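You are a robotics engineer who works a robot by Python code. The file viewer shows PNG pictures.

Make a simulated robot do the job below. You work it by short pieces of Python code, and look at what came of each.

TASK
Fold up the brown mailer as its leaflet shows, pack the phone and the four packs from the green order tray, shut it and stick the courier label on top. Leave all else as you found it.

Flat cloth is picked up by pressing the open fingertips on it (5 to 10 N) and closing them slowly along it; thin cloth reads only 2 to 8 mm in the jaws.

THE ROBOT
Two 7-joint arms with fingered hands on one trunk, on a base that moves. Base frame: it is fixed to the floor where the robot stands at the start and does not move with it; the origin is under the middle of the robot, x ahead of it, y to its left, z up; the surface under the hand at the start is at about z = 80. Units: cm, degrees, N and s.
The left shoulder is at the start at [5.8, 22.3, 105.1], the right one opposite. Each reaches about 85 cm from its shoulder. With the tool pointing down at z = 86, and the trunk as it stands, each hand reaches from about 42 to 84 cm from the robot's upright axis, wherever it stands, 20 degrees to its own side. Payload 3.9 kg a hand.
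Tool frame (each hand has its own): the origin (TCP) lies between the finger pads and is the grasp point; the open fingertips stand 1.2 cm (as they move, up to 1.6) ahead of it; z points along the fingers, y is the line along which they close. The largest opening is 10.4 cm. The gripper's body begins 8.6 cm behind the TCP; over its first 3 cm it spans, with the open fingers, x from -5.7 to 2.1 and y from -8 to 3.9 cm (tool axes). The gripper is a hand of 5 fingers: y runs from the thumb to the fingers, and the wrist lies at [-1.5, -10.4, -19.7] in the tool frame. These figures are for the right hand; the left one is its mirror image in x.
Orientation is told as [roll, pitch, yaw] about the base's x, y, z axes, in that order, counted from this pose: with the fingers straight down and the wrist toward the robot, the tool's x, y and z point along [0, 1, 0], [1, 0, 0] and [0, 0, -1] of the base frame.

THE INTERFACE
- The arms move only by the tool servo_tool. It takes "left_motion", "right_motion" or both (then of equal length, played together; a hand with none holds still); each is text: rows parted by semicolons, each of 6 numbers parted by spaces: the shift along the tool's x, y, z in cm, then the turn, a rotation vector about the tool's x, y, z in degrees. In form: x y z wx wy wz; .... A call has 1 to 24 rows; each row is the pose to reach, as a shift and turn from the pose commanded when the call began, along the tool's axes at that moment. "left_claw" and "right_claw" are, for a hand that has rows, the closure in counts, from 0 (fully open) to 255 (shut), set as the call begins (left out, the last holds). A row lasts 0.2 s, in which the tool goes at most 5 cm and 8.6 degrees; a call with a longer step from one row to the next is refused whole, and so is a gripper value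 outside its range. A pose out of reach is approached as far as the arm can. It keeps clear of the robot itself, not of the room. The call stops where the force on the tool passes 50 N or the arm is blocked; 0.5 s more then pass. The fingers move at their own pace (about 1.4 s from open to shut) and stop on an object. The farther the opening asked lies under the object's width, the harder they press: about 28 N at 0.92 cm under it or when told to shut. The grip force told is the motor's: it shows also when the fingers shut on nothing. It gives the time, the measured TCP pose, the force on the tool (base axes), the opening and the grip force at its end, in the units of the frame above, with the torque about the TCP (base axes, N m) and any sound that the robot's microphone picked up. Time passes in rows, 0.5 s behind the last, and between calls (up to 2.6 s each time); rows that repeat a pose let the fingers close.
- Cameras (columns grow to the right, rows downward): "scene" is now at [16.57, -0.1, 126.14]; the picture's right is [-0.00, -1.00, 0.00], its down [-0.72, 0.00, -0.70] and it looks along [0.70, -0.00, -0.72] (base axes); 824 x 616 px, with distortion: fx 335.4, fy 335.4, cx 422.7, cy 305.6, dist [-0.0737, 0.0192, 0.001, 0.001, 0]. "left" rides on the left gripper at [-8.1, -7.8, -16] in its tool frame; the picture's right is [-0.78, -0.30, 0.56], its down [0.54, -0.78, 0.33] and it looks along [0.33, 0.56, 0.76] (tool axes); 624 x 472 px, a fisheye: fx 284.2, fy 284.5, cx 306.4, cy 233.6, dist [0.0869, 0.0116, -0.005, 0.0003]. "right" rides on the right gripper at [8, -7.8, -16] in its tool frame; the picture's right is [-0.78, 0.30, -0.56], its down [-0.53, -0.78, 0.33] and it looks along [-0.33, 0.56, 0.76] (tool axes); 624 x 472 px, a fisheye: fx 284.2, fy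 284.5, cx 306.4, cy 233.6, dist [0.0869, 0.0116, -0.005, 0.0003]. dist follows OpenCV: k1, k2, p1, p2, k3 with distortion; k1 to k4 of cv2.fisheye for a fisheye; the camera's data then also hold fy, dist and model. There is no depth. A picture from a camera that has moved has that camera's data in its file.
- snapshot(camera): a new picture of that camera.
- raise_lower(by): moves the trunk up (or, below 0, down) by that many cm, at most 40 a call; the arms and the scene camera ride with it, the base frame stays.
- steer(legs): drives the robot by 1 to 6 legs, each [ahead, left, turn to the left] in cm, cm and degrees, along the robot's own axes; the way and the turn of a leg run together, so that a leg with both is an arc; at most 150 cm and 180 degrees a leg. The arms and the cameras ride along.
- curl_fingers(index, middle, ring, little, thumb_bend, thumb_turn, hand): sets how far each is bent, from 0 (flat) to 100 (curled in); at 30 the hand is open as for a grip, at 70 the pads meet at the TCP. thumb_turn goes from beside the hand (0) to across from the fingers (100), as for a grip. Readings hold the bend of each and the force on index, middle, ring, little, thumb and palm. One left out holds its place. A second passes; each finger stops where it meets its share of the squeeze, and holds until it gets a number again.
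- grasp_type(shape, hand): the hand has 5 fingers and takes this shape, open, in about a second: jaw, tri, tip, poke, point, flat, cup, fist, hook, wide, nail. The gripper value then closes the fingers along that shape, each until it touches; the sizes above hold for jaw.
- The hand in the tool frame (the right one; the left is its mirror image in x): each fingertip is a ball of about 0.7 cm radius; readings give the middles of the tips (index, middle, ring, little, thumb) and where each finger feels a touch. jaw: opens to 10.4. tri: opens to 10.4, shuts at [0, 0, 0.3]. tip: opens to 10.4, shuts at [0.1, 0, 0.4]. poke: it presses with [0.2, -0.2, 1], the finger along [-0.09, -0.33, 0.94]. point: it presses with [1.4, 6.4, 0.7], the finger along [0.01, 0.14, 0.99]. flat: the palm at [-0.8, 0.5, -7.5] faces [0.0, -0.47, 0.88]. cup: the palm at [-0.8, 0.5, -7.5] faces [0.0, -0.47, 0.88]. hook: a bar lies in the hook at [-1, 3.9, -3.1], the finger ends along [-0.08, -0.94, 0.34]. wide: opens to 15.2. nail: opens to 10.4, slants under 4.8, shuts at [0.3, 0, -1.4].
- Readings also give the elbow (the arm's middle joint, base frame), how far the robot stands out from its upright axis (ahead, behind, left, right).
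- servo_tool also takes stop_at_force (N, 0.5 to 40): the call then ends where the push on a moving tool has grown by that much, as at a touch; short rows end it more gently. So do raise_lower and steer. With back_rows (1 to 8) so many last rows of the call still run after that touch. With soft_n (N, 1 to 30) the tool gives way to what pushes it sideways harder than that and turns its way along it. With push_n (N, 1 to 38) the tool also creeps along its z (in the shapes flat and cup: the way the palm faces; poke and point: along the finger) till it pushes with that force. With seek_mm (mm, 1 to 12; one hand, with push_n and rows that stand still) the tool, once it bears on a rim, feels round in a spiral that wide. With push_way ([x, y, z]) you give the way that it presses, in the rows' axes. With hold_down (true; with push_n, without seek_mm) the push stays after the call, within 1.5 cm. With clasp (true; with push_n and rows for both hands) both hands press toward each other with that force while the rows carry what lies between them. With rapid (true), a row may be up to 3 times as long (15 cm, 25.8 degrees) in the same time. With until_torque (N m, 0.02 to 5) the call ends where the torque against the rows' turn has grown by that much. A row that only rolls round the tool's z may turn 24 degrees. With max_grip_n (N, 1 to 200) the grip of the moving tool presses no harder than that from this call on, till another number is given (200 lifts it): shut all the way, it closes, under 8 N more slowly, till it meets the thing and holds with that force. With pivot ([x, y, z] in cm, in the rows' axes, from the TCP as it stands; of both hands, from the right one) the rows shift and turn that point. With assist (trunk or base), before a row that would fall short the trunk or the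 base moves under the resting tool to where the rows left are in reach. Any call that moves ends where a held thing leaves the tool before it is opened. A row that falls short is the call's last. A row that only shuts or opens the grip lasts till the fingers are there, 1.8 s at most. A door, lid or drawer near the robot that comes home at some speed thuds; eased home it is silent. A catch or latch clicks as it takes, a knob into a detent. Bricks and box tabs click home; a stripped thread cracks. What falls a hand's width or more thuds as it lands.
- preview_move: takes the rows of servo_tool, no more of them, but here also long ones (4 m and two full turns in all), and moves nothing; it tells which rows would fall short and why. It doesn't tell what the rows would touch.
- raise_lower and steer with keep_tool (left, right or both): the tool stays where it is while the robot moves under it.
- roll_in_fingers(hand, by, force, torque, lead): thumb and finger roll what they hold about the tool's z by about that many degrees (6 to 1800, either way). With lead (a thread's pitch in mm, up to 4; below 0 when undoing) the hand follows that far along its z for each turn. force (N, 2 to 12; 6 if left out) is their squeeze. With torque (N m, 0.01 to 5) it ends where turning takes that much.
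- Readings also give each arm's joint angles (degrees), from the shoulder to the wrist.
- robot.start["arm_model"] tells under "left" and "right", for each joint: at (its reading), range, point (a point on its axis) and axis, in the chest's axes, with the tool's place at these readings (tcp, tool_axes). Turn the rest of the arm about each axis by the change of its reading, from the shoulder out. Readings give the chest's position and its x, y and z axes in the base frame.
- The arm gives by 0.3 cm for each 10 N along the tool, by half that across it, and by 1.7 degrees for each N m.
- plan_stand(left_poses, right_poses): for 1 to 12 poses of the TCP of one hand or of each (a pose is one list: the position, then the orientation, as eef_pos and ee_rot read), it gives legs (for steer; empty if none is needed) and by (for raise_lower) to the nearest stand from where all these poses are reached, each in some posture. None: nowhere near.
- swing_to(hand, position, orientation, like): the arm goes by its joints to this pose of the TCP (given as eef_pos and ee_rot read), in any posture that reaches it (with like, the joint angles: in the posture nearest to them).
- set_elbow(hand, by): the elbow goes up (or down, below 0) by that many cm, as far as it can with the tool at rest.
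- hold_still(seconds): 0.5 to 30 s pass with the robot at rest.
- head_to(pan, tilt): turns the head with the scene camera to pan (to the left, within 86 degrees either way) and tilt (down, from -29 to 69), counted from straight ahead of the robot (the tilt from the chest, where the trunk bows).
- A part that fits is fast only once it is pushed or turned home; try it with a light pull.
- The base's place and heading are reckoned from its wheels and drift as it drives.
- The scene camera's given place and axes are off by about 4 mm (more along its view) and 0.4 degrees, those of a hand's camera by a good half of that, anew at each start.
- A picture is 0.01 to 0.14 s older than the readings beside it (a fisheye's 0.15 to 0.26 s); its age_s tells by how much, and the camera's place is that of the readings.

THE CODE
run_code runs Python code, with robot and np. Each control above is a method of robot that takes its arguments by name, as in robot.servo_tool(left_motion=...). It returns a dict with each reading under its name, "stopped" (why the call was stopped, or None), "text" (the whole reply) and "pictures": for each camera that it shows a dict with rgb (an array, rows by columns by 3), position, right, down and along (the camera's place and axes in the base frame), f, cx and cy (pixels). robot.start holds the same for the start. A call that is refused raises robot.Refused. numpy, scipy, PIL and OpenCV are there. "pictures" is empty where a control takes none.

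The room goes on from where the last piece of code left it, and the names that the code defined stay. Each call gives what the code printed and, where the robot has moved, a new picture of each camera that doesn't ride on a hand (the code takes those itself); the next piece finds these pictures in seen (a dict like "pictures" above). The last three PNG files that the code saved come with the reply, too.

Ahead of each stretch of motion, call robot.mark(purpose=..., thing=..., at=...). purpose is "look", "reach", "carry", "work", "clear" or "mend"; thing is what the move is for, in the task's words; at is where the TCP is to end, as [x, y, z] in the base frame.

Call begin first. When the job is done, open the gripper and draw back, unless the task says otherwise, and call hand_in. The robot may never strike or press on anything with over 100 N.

Request:
begin()

```text
The code runs in /workdir/runs/start0.
t: 0.0
left_eef_pos: [53.73, 12.22, 100.64]
left_ee_rot: [0.0, 0.1, 0.0]
left_contact_force: [0.2, -0.6, 0.4]
left_wrist_torque: [0.01, -0.01, -0.01]
left_opening: 10.32
left_grip_force: 0.1
left_shape: jaw
left_bend: [30.0, 30.0, 30.0, 30.0, 30.0, 97.0]
left_finger forces: [0.1, 0.0, 0.1, 0.0, 0.1, 0.0]
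left_fingertips: [[-0.67, 5.88, 0.35], [1.12, 5.9, 0.31], [2.78, 6.11, -0.03], [4.26, 5.74, -1.91], [0.05, -5.88, 0.17]]
left_joint angles: [102.5, 34.6, -64.5, 105.7, -115.8, 101.0, -117.7]
left_elbow: [33.77, 39.27, 106.95]
right_eef_pos: [50.79, -23.73, 99.89]
right_ee_rot: [0.0, 0.1, 0.0]
right_contact_force: [0.2, 0.7, -0.2]
right_wrist_torque: [0.01, -0.03, 0.0]
right_opening: 10.36
right_grip_force: 0.0
right_shape: jaw
right_bend: [30.0, 30.0, 30.0, 30.0, 30.0, 97.0]
right_finger forces: [0.0, 0.0, 0.0, 0.0, 0.1, 0.0]
right_fingertips: [[0.65, 5.79, 0.3], [-1.1, 5.85, 0.39], [-2.76, 5.88, -0.1], [-4.3, 5.63, -1.88], [-0.04, -5.86, 0.19]]
right_joint angles: [85.0, 48.0, -41.1, 114.6, -117.6, 107.1, -132.1]
right_elbow: [28.28, -46.06, 100.61]
trunk travel left (down, up): [-17.5, 21.6]
robot x, y, heading: [-0.06, -0.07, 0.0]
stands out: [61.4, 42.3, 46.8, 53.8]
chest position: [2.13, -0.04, 105.59]
chest axes: [[0.9857, 0.0001, -0.1688], [0.0, 1.0, 0.0005], [0.1688, -0.0005, 0.9857]]
head pan, tilt: [-0.3, 36.2]
at 0 s; pictures: scene
```

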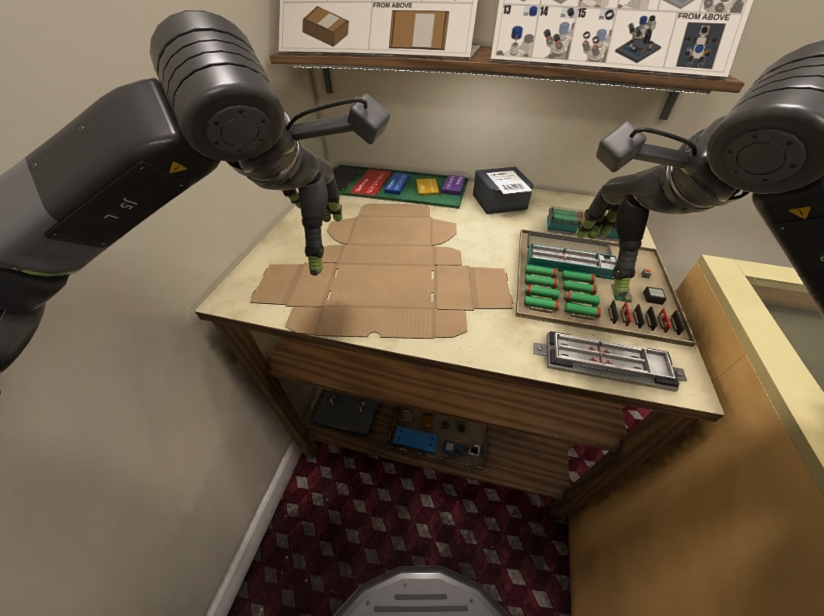

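```python
from PIL import Image
import cv2, json
print(robot.start.keys())
print(robot.start['arm_model'])
for c in ['scene','left','right']:
    r=robot.snapshot(camera=c)
    p=r['pictures'][c]
    print(c,{k:v for k,v in p.items() if k!='rgb'})
    im=Image.fromarray(p['rgb'])
    im.resize((im.width*2,im.height*2),Image.LANCZOS).save(f'{c}0.png')
print(r['text'])
```

```text
dict_keys(['stopped', 'text', 't', 'left_eef_pos', 'left_ee_rot', 'left_contact_force', 'left_wrist_torque', 'left_opening', 'left_grip_force', 'left_shape', 'left_bend', 'left_finger forces', 'left_fingertips', 'left_joint angles', 'left_elbow', 'right_eef_pos', 'right_ee_rot', 'right_contact_force', 'right_wrist_torque', 'right_opening', 'right_grip_force', 'right_shape', 'right_bend', 'right_finger forces', 'right_fingertips', 'right_joint angles', 'right_elbow', 'trunk travel left (down, up)', 'robot x, y, heading', 'stands out', 'chest position', 'chest axes', 'head pan, tilt', 'pictures', 'arm_model'])
{'left': {'at': [102.45, 34.62, -64.5, 105.74, -115.78, 100.99, -117.72], 'range': [[-66.0, 170.0], [-23.0, 147.0], [-147.0, 147.0], [2.0, 144.0], [-164.0, 164.0], [-115.0, 115.0], [-172.0, 172.0]], 'point': [[3.76, 15.41, 0.03], [3.76, 22.36, 0.02], [11.65, 27.94, 1.78], [30.88, 39.49, 6.95], [34.33, 31.77, 12.07], [37.9, 13.91, 21.61], [41.91, 13.9, 17.84]], 'axis': [[-0.0001, -1.0, 0.0005], [-0.2178, 0.0005, 0.976], [-0.8032, -0.5682, -0.1789], [0.4353, -0.3547, -0.8275], [-0.1736, 0.8688, -0.4638], [0.6062, 0.4654, 0.6449], [-0.7288, 0.0004, 0.6847]], 'slides': [False, False, False, False, False, False, False], 'tcp': [51.54, 12.4, 3.95], 'tool_axes': [[0.0001, 1.0, -0.0005], [0.9854, 0.0, 0.17], [0.17, -0.0005, -0.9854]]}, 'right': {'at': [84.97, 48.03, -41.14, 114.56, -117.56, 107.1, -132.12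], 'range': [[-66.0, 170.0], [-23.0, 147.0], [-147.0, 147.0], [2.0, 144.0], [-164.0, 164.0], [-115.0, 115.0], [-172.0, 172.0]], 'point': [[3.75, -15.3, 0.04], [3.75, -22.25, 0.04], [10.3, -29.56, -0.51], [26.68, -45.73, -0.4], [30.53, -39.86, 6.55], [35.15, -25.27, 20.28], [39.16, -25.27, 16.52]], 'axis': [[-0.0001, -1.0, 0.0005], [-0.0855, -0.0005, -0.9963], [0.6662, -0.7436, -0.0568], [-0.5018, -0.5032, 0.7035], [0.225, 0.7094, 0.6679], [-0.5083, 0.6703, -0.5408], [0.7284, -0.0004, -0.6851]], 'slides': [False, False, False, False, False, False, False], 'tcp': [48.79, -23.78, 2.61], 'tool_axes': [[-0.0002, 1.0, -0.0007], [0.9855, 0.0003, 0.1694], [0.1694, -0.0007, -0.9855]]}}
scene {'position': array([ 1.6570e+01, -1.0000e-01,  1.2614e+02]), 'right': array([-4.3e-03, -1.0e+00,  3.0e-04]), 'down': array([-0.7184,  0.0029, -0.6956]), 'along': array([ 0.6956, -0.0032, -0.7184]), 'f': 335.4, 'cx': 422.7, 'cy': 305.6, 'fy': 335.4, 'dist': array([-0.0737,  0.0192,  0.001 ,  0.001 ,  0.    ]), 'model': 'radial', 'age_s': 0.036}
left {'position': array([ 45.86,   4.33, 116.55]), 'right': array([-0.2965, -0.7753, -0.5577]), 'down': array([-0.7756,  0.5362, -0.333 ]), 'along': array([ 0.5572,  0.3337, -0.7603]), 'f': 284.2, 'cx': 306.4, 'cy': 233.6, 'fy': 284.5, 'dist': array([ 0.0869,  0.0116, -0.005 ,  0.0003]), 'model': 'fisheye', 'age_s': 0.173}
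right {'position': array([ 43.08, -15.85, 115.76]), 'right': array([ 0.2961, -0.7768,  0.5559]), 'down': array([-0.7781, -0.5337, -0.3313]), 'along': array([ 0.554 , -0.3344, -0.7624]), 'f': 284.2, 'cx': 306.4, 'cy': 233.6, 'fy': 284.5, 'dist': array([ 0.0869,  0.0116, -0.005 ,  0.0003]), 'model': 'fisheye', 'age_s': 0.176}
taken
at 0 s; pictures: scene0.png, left0.png, right0.png
```

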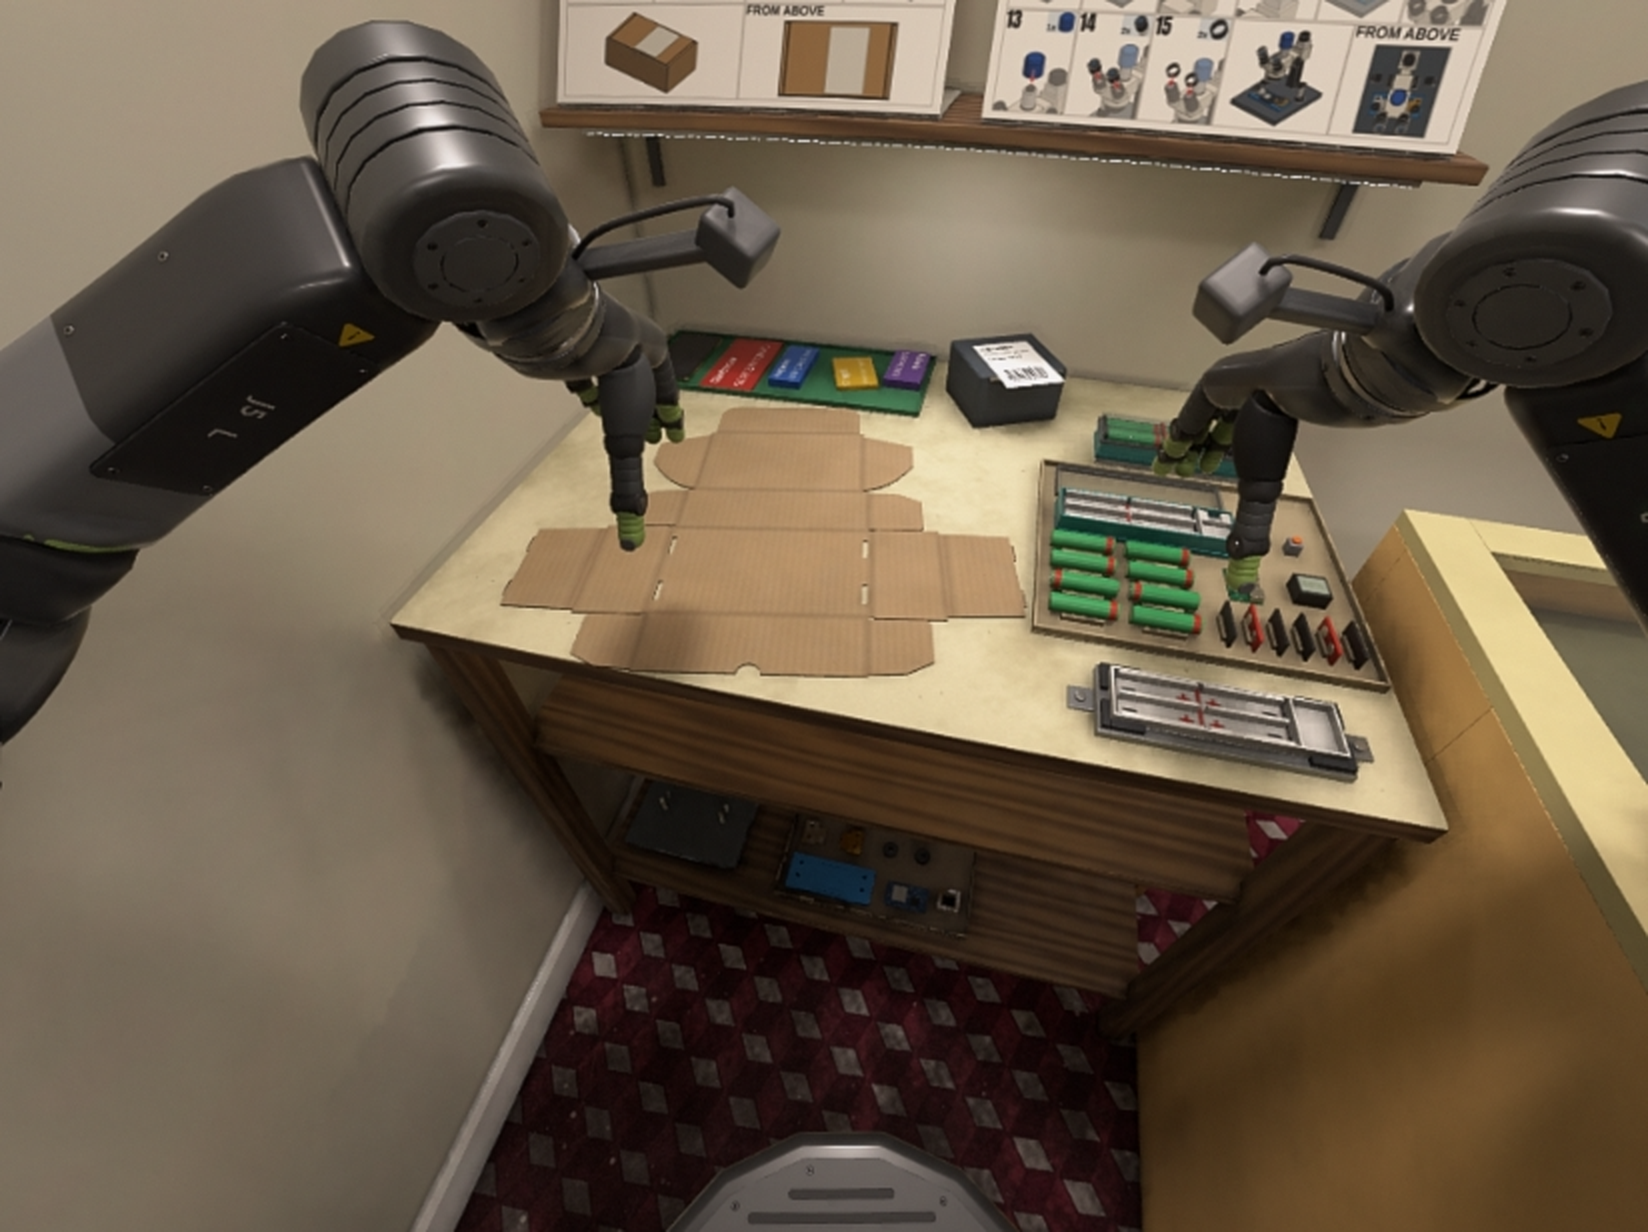

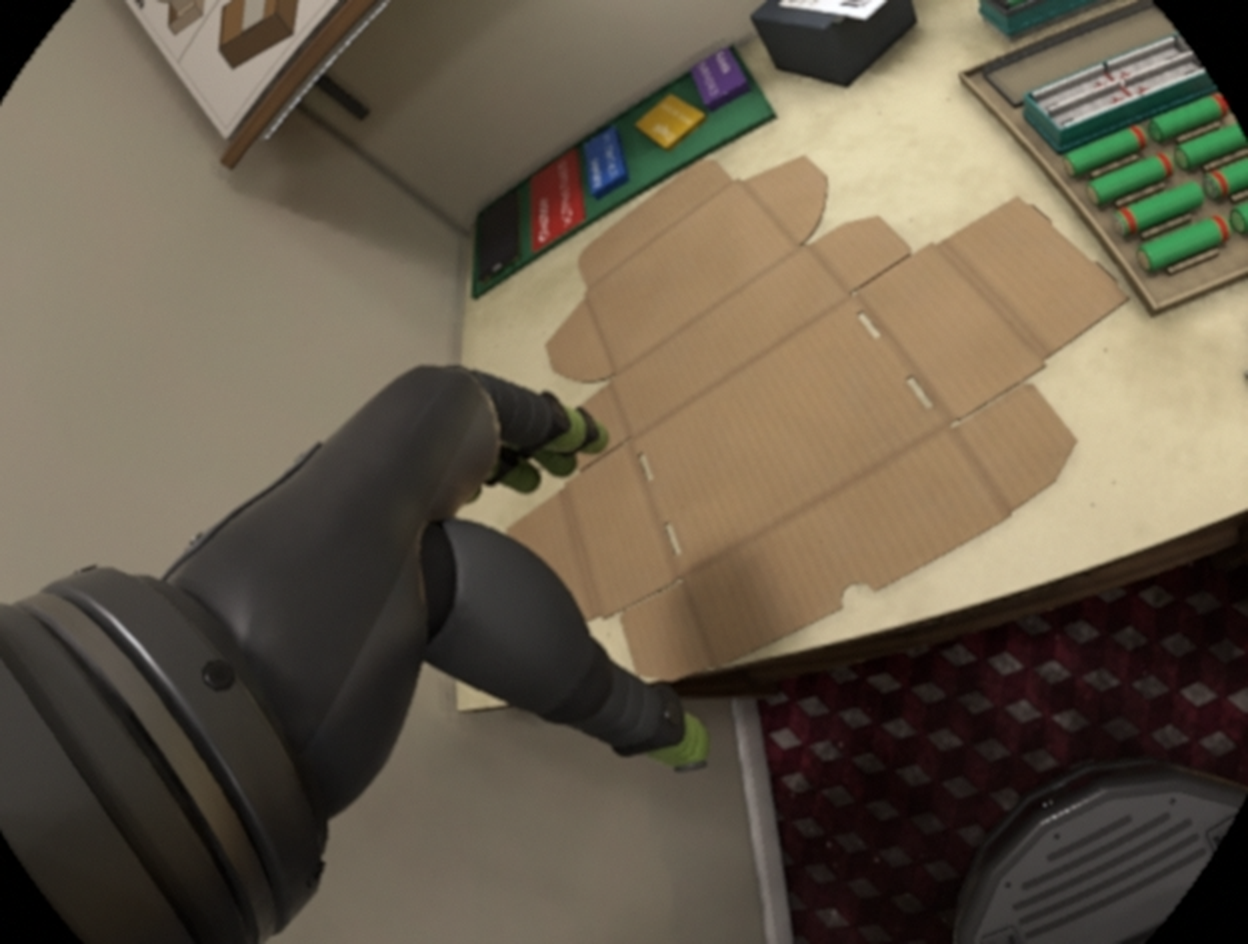

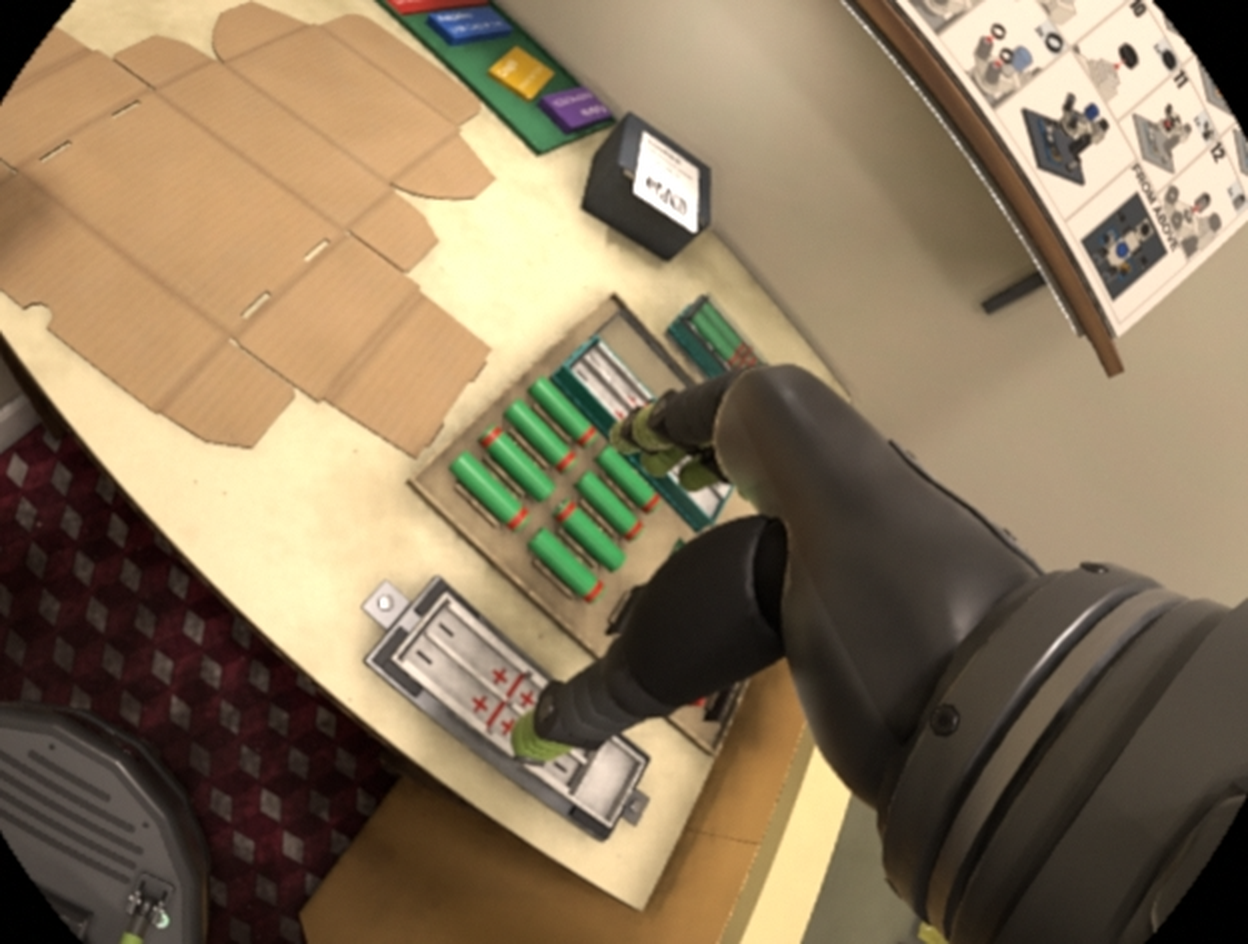

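```python
P0={c:robot.snapshot(camera=c)['pictures'][c] for c in ['scene','left','right']}
robot.mark(purpose="look", thing="leaflet", at=[53.7,12.2,100.6])
r=robot.head_to(pan=8,tilt=-8)
print(r['text'])
p=robot.snapshot(camera='scene')['pictures']['scene']
PL=p
im=Image.fromarray(p['rgb']); im.save('leaf_full.png')
```

```text
t: 1.5
left_eef_pos: [53.73, 12.2, 100.63]
left_ee_rot: [0.1, 0.1, 0.0]
left_contact_force: [-0.7, -0.3, -0.1]
left_wrist_torque: [0.02, 0.03, -0.01]
left_opening: 10.32
left_grip_force: 0.0
left_shape: jaw
left_bend: [30.0, 30.0, 30.0, 30.0, 30.0, 97.0]
left_finger forces: [0.1, 0.0, 0.0, 0.0, 0.1, 0.0]
left_fingertips: [[-0.67, 5.88, 0.35], [1.12, 5.9, 0.31], [2.78, 6.11, -0.03], [4.26, 5.74, -1.91], [0.05, -5.88, 0.17]]
left_joint angles: [102.5, 34.6, -64.5, 105.7, -115.8, 101.0, -117.7]
left_elbow: [33.77, 39.27, 106.95]
right_eef_pos: [50.9, -23.75, 99.77]
right_ee_rot: [0.0, 0.2, 0.0]
right_contact_force: [-0.4, -0.1, -0.1]
right_wrist_torque: [-0.04, 0.01, 0.0]
right_opening: 10.36
right_grip_force: 0.1
right_shape: jaw
right_bend: [30.0, 30.0, 30.0, 30.0, 30.0, 97.0]
right_finger forces: [0.1, 0.0, 0.0, 0.1, 0.0, 0.1]
right_fingertips: [[0.65, 5.79, 0.3], [-1.1, 5.85, 0.39], [-2.76, 5.88, -0.1], [-4.3, 5.63, -1.88], [-0.04, -5.86, 0.19]]
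right_joint angles: [85.0, 48.0, -41.2, 114.5, -117.6, 107.1, -132.1]
right_elbow: [28.05, -46.05, 100.67]
trunk travel left (down, up): [-17.5, 21.6]
robot x, y, heading: [-0.06, -0.07, 0.0]
stands out: [61.4, 42.3, 46.7, 53.8]
chest position: [2.13, -0.04, 105.59]
chest axes: [[0.9857, 0.0001, -0.1688], [0.0, 1.0, 0.0005], [0.1688, -0.0005, 0.9857]]
head pan, tilt: [7.9, -8.1]
at 2 s; pictures: scene, leaf_full.png
```

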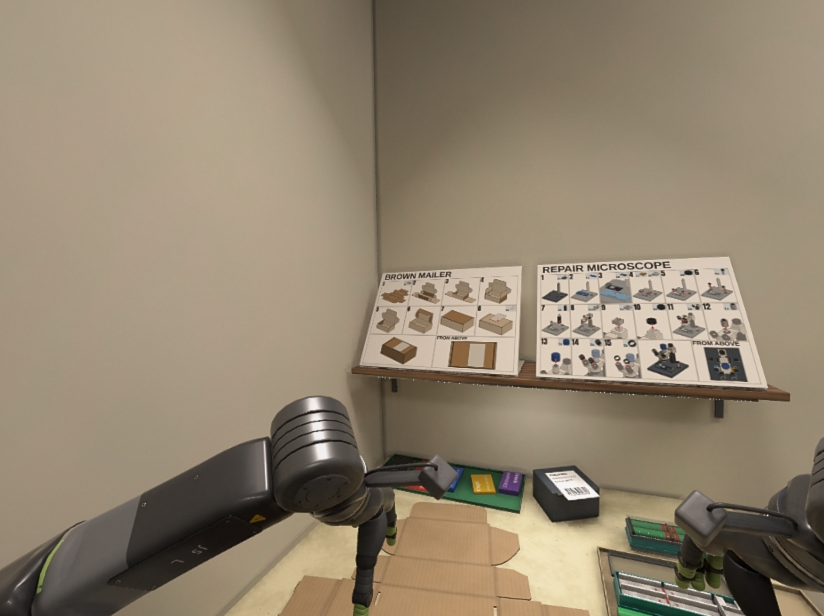

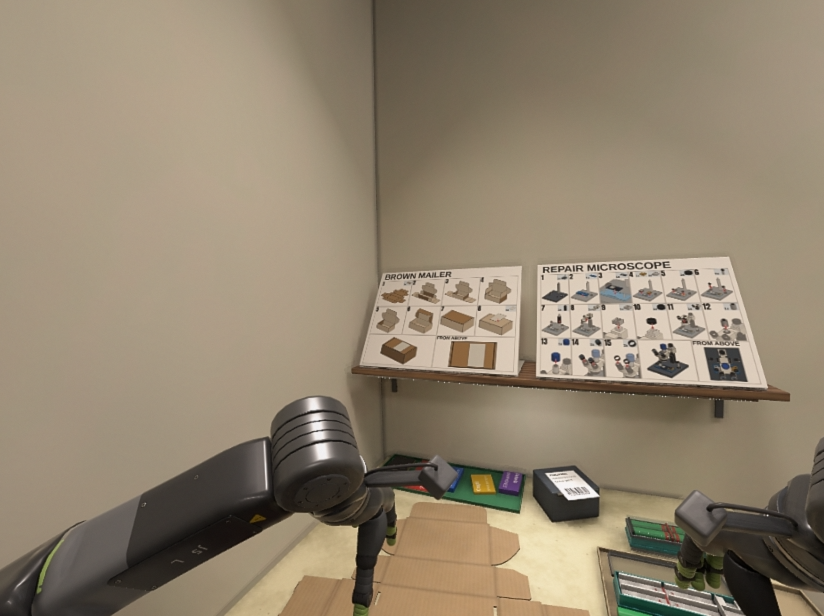

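```python
def avg(cam,n=6):
    ps=[robot.snapshot(camera=cam)['pictures'][cam] for i in range(n)]
    p=dict(ps[-1]); p['rgb']=np.mean([q['rgb'].astype(float) for q in ps],0).round().astype(np.uint8)
    return p
def crop(p,box,s,name):
    im=Image.fromarray(p['rgb']).crop(box)
    im.resize((int(im.width*s),int(im.height*s)),Image.BICUBIC).save(name)
PL=avg('scene',8)
crop(PL,(355,260,530,380),9,'leaf.png')
crop(PL,(370,440,620,616),6,'tray.png')
```

```text
at 2 s; pictures: leaf.png, tray.png
```

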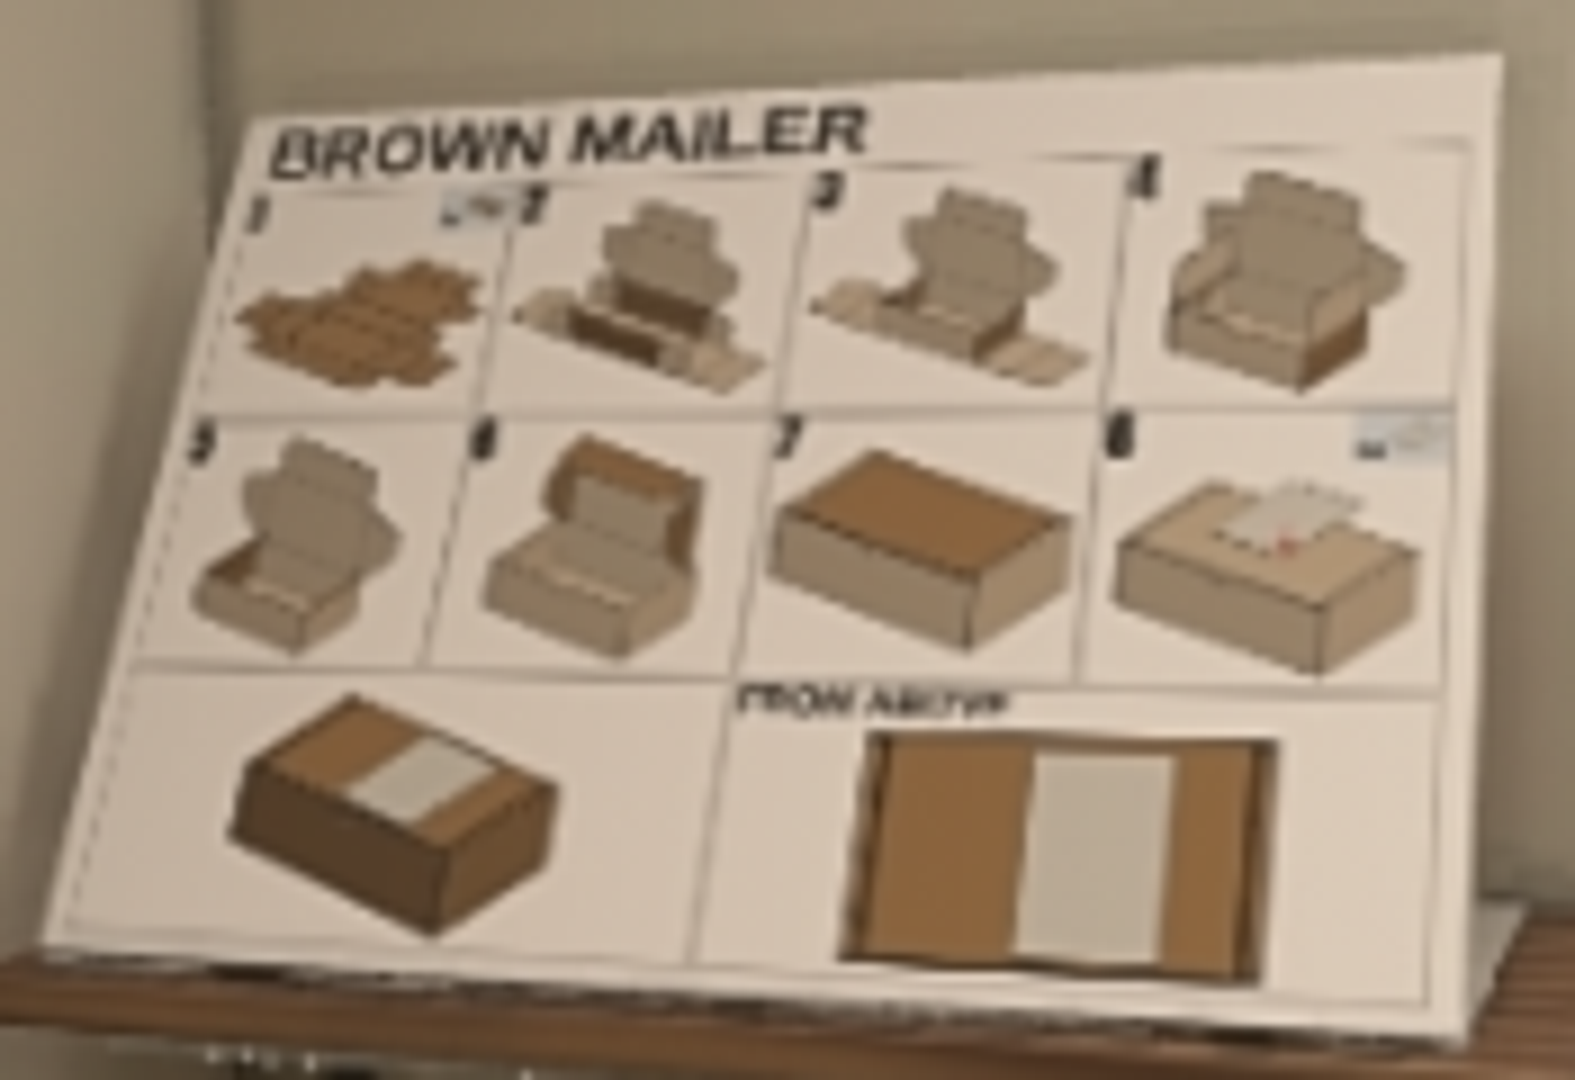

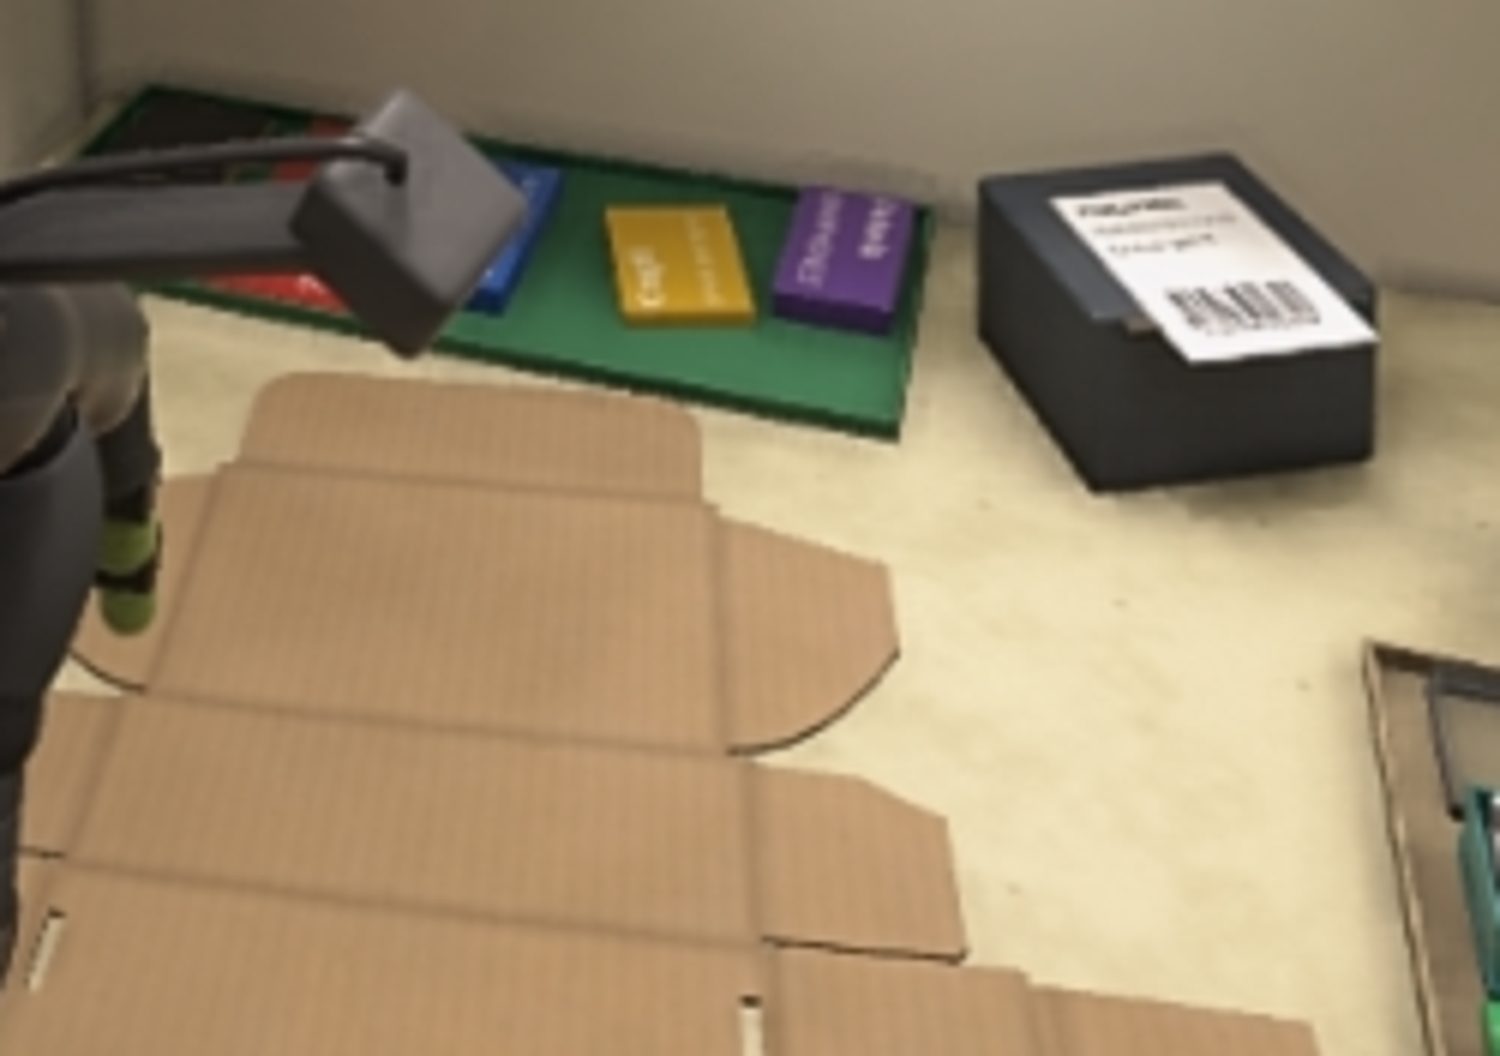

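```python
from scipy.spatial.transform import Rotation as Rot
from PIL import ImageDraw
def proj(p,X):
    X=np.atleast_2d(np.asarray(X,float))
    d=X-np.array(p['position'])
    x=d@np.array(p['right']); y=d@np.array(p['down']); z=d@np.array(p['along'])
    k=p['dist']
    if p['model']=='fisheye':
        r=np.hypot(x,y); th=np.arctan2(r,z)
        td=th*(1+k[0]*th**2+k[1]*th**4+k[2]*th**6+k[3]*th**8)
        s=td/np.maximum(r,1e-9)
        u=x*s; v=y*s
        bad=th>1.4
    else:
        a=x/z;b=y/z;r2=a*a+b*b
        rad=1+k[0]*r2+k[1]*r2**2+k[4]*r2**3
        u=a*rad+2*k[2]*a*b+k[3]*(r2+2*a*a); v=b*rad+k[2]*(r2+2*b*b)+2*k[3]*a*b
        bad=z<=0
    o=np.stack([p['cx']+p['f']*u,p['cy']+p['fy']*v],1)
    o[bad]=-1e4
    return o
def ray(p,u,v):
    K=np.array([[p['f'],0,p['cx']],[0,p['fy'],p['cy']],[0,0,1.]])
    pt=np.array([[[u,v]]],float)
    if p['model']=='fisheye':
        a=(u-p['cx'])/p['f'];b=(v-p['cy'])/p['fy'];td=np.hypot(a,b);k=p['dist'];th=td
        for i in range(30): th=td/(1+k[0]*th**2+k[1]*th**4+k[2]*th**6+k[3]*th**8)
        s=np.sin(th)/max(td,1e-9); c=np.array([a*s,b*s,np.cos(th)])
    else:
        q=cv2.undistortPointsIter(pt,K,np.array(p['dist']),None,None,(3,100,1e-9))[0,0]; c=np.array([q[0],q[1],1])
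    d=c[0]*np.array(p['right'])+c[1]*np.array(p['down'])+c[2]*np.array(p['along'])
    return d/np.linalg.norm(d)
def onz(p,u,v,z):
    d=ray(p,u,v);o=np.array(p['position']);return o+d*(z-o[2])/d[2]
def tri(obs):
    A=np.zeros((3,3));b=np.zeros(3)
    for p,u,v in obs:
        d=ray(p,u,v);M=np.eye(3)-np.outer(d,d);A+=M;b+=M@np.array(p['position'])
    X=np.linalg.solve(A,b)
    res=[np.linalg.norm(np.cross(X-np.array(p['position']),ray(p,u,v))) for p,u,v in obs]
    return X,np.round(res,2)
def ortho(p,z,xr,yr,s,name=None,grid=5):
    xs=np.arange(xr[1],xr[0],-1/s); ys=np.arange(yr[1],yr[0],-1/s)
    Y,X=np.meshgrid(ys,xs)
    uv=proj(p,np.stack([X.ravel(),Y.ravel(),np.full(X.size,z)],1)).astype(np.float32)
    im=cv2.remap(p['rgb'],uv[:,0].reshape(X.shape),uv[:,1].reshape(X.shape),cv2.INTER_CUBIC)
    I=Image.fromarray(im)
    if grid:
        D=ImageDraw.Draw(I)
        for x in np.arange(np.ceil(xr[0]/grid)*grid,xr[1],grid):
            D.text((2,(xr[1]-x)*s),f'{x:g}',fill=(255,0,0))
            for y in np.arange(np.ceil(yr[0]/grid)*grid,yr[1],grid):
                cx,cy=(yr[1]-y)*s,(xr[1]-x)*s
                D.line([cx-3,cy,cx+3,cy],fill=(0,0,255));D.line([cx,cy-3,cx,cy+3],fill=(0,0,255))
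        for y in np.arange(np.ceil(yr[0]/grid)*grid,yr[1],grid): D.text(((yr[1]-y)*s,2),f'{y:g}',fill=(255,0,0))
    if name: I.save(name)
    return I
S,L,R_=P0['scene'],P0['left'],P0['right']
# features (2x px)
F={'slotRF':[(865,548),(869,324),(317,250)],'slotRN':[(864,594),(919,392),(256,304)],'slotLF':[(673,546),(645,466),(126,108)],'slotLN':[(659,591),(673,538),(55,151)],'earNR':[(933,663),(1076,439),(251,447)],'sideRN':[(1025,616),(1128,298),(415,456)]}
for k,v in F.items():
    print(k,tri([(c,(a-.5)/2,(b-.5)/2) for c,(a,b) in zip([S,L,R_],v)]))
ortho(S,80,(38,100),(-25,45),20,'oS.png');ortho(L,80,(38,100),(-25,45),20,'oL.png');ortho(R_,80,(38,100),(-25,45),20,'oR.png')
```

```text
slotRF (array([70.07456174, -2.66503232, 80.2298812 ]), array([0.36, 0.16, 0.21]))
slotRN (array([63.34944391, -2.3633686 , 80.16095632]), array([0.3 , 0.15, 0.16]))
slotLF (array([71.21458657, 17.95149601, 79.74916837]), array([0.21, 0.17, 0.05]))
slotLN (array([64.27311659, 18.10799341, 79.80911417]), array([0.21, 0.18, 0.04]))
earNR (array([54.80703881, -8.33664074, 80.09105448]), array([0.3 , 0.21, 0.1 ]))
sideRN (array([ 60.15441309, -17.39431633,  80.53701086]), array([0.16, 0.1 , 0.07]))
at 2 s; pictures: oS.png, oL.png, oR.png
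```

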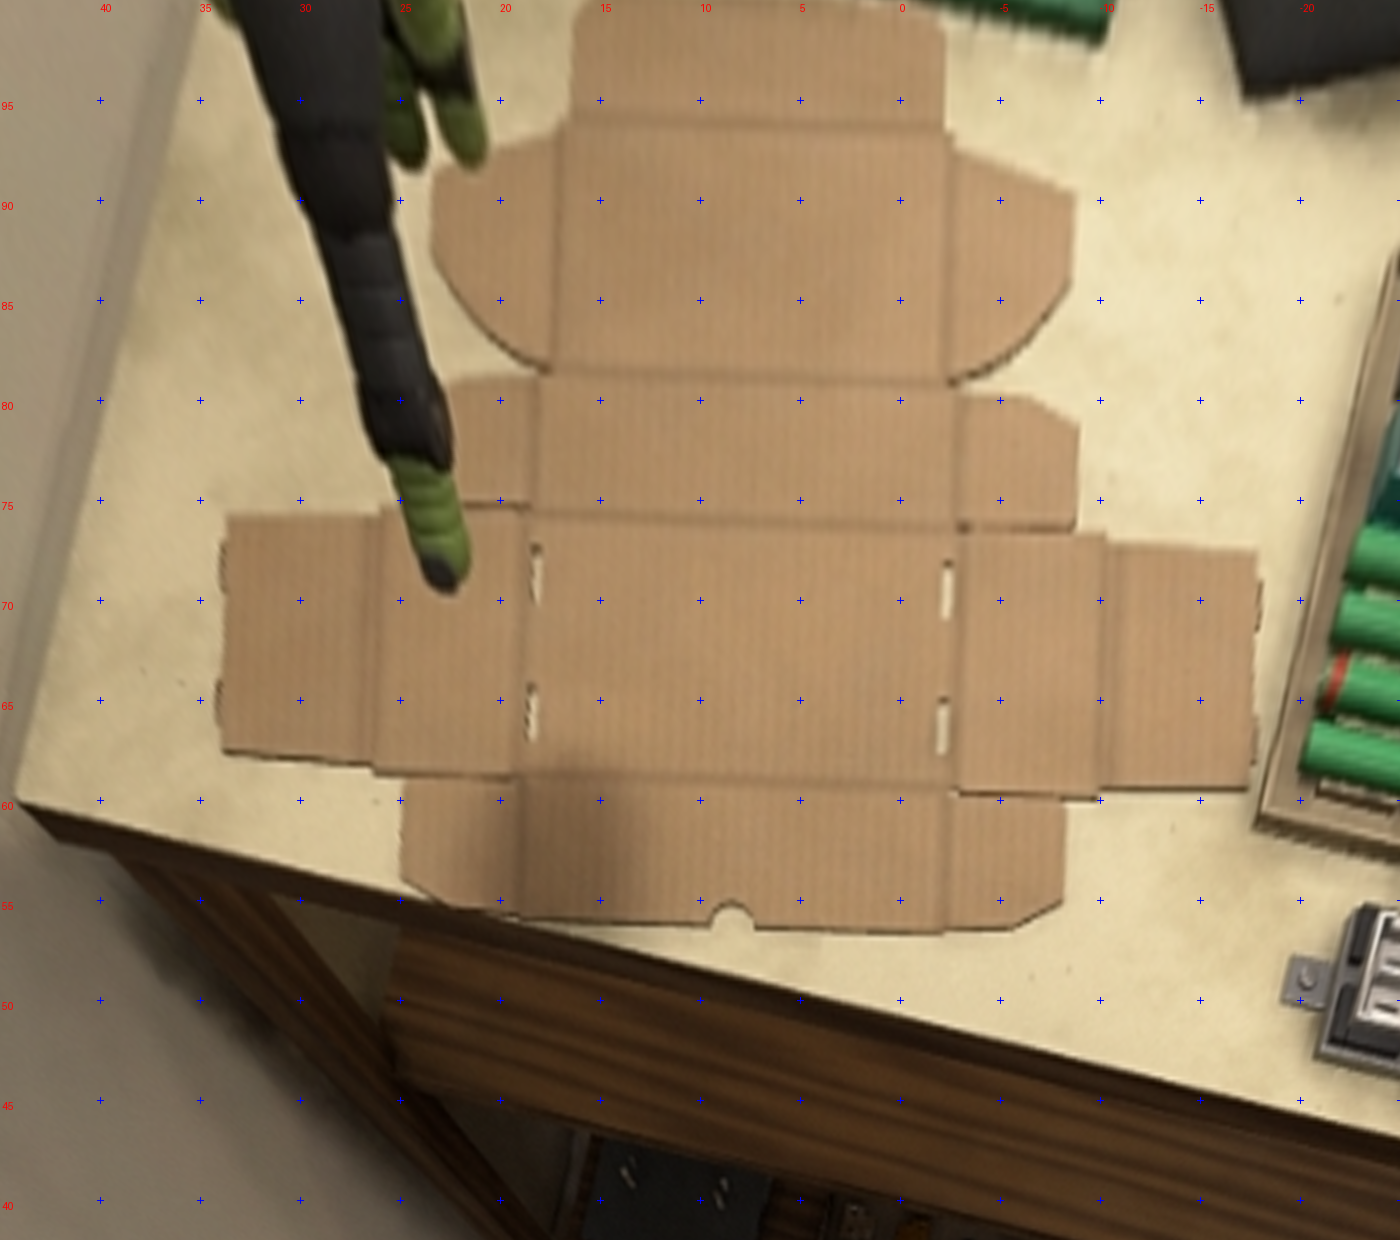

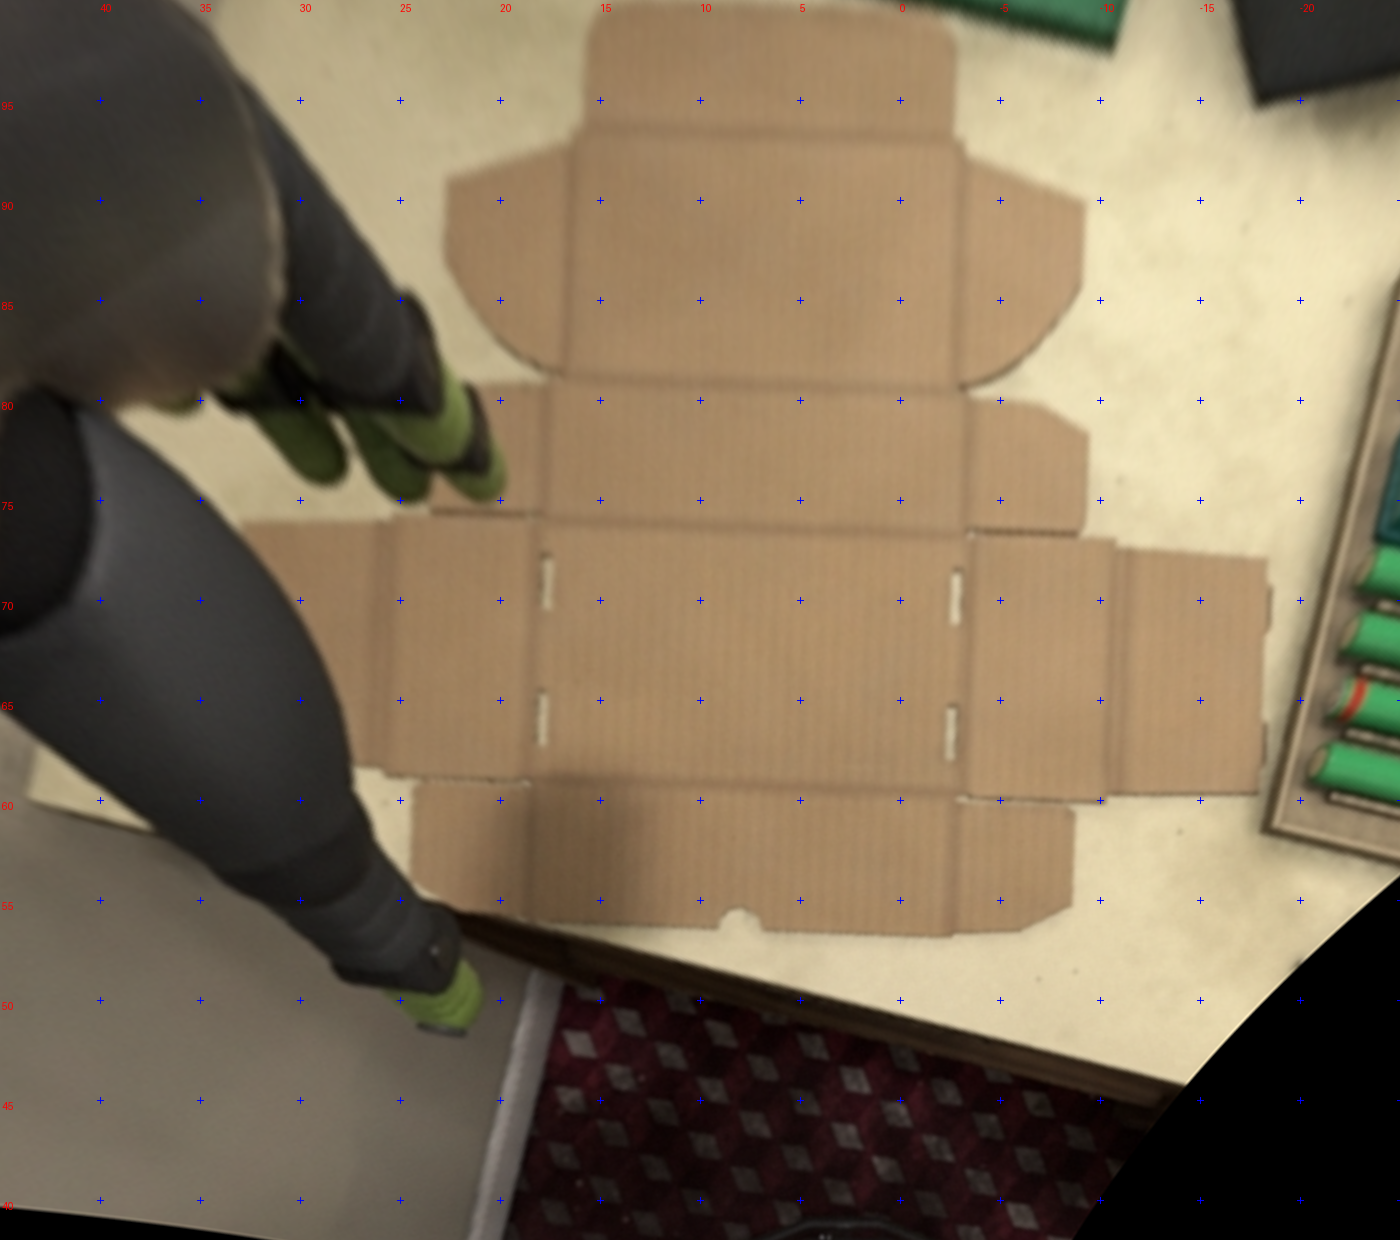

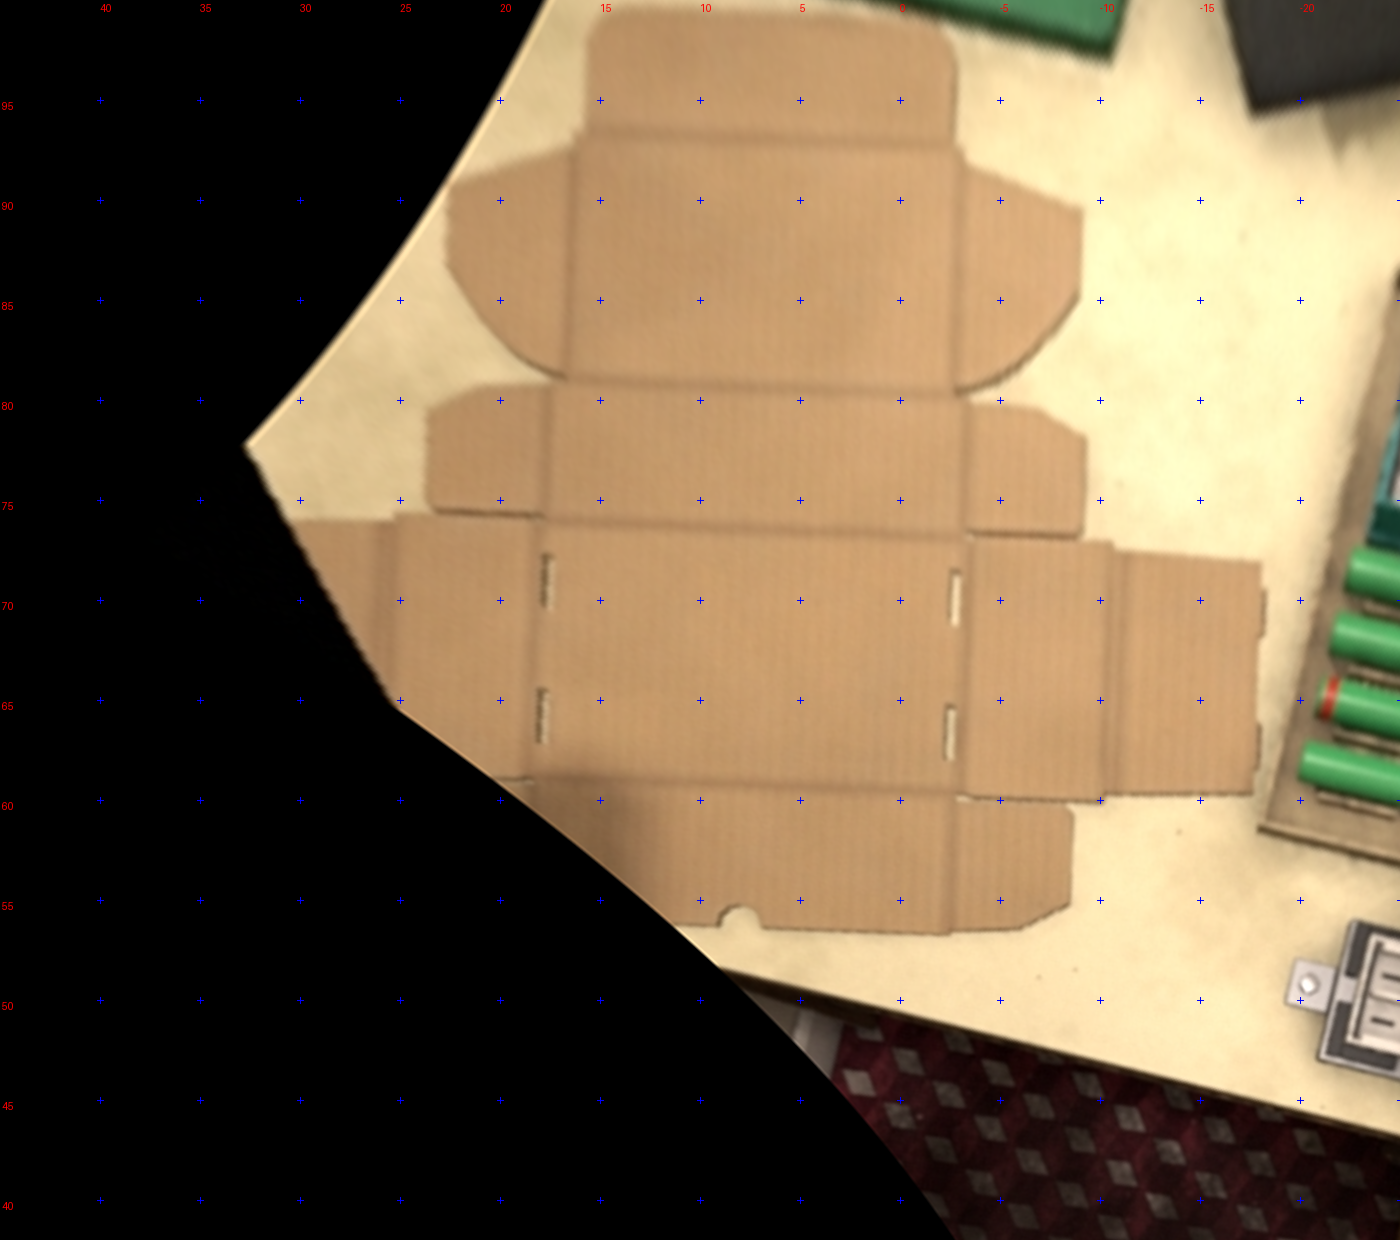

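```python
LA=avg('left',6);RA=avg('right',6)
def tile(items,name):
    ims=[]
    for p,box,s in items:
        im=Image.fromarray(p['rgb']).crop(box); ims.append(im.resize((int(im.width*s),int(im.height*s)),Image.BICUBIC))
    W=sum(i.width for i in ims);H=max(i.height for i in ims)
    O=Image.new('RGB',(W,H));x=0
    for i in ims: O.paste(i,(x,0));x+=i.width
    O.save(name)
tile([(LA,(230,170,320,260),8),(LA,(290,320,370,400),8)],'t1.png')
tile([(RA,(290,170,380,260),8),(RA,(240,320,320,400),8)],'t2.png')
tile([(S,(275,170,355,285),6),(S,(565,180,655,310),6),(PL,(665,530,740,610),6)],'t3.png')
```

```text
at 2 s; pictures: t1.png, t2.png, t3.png
```

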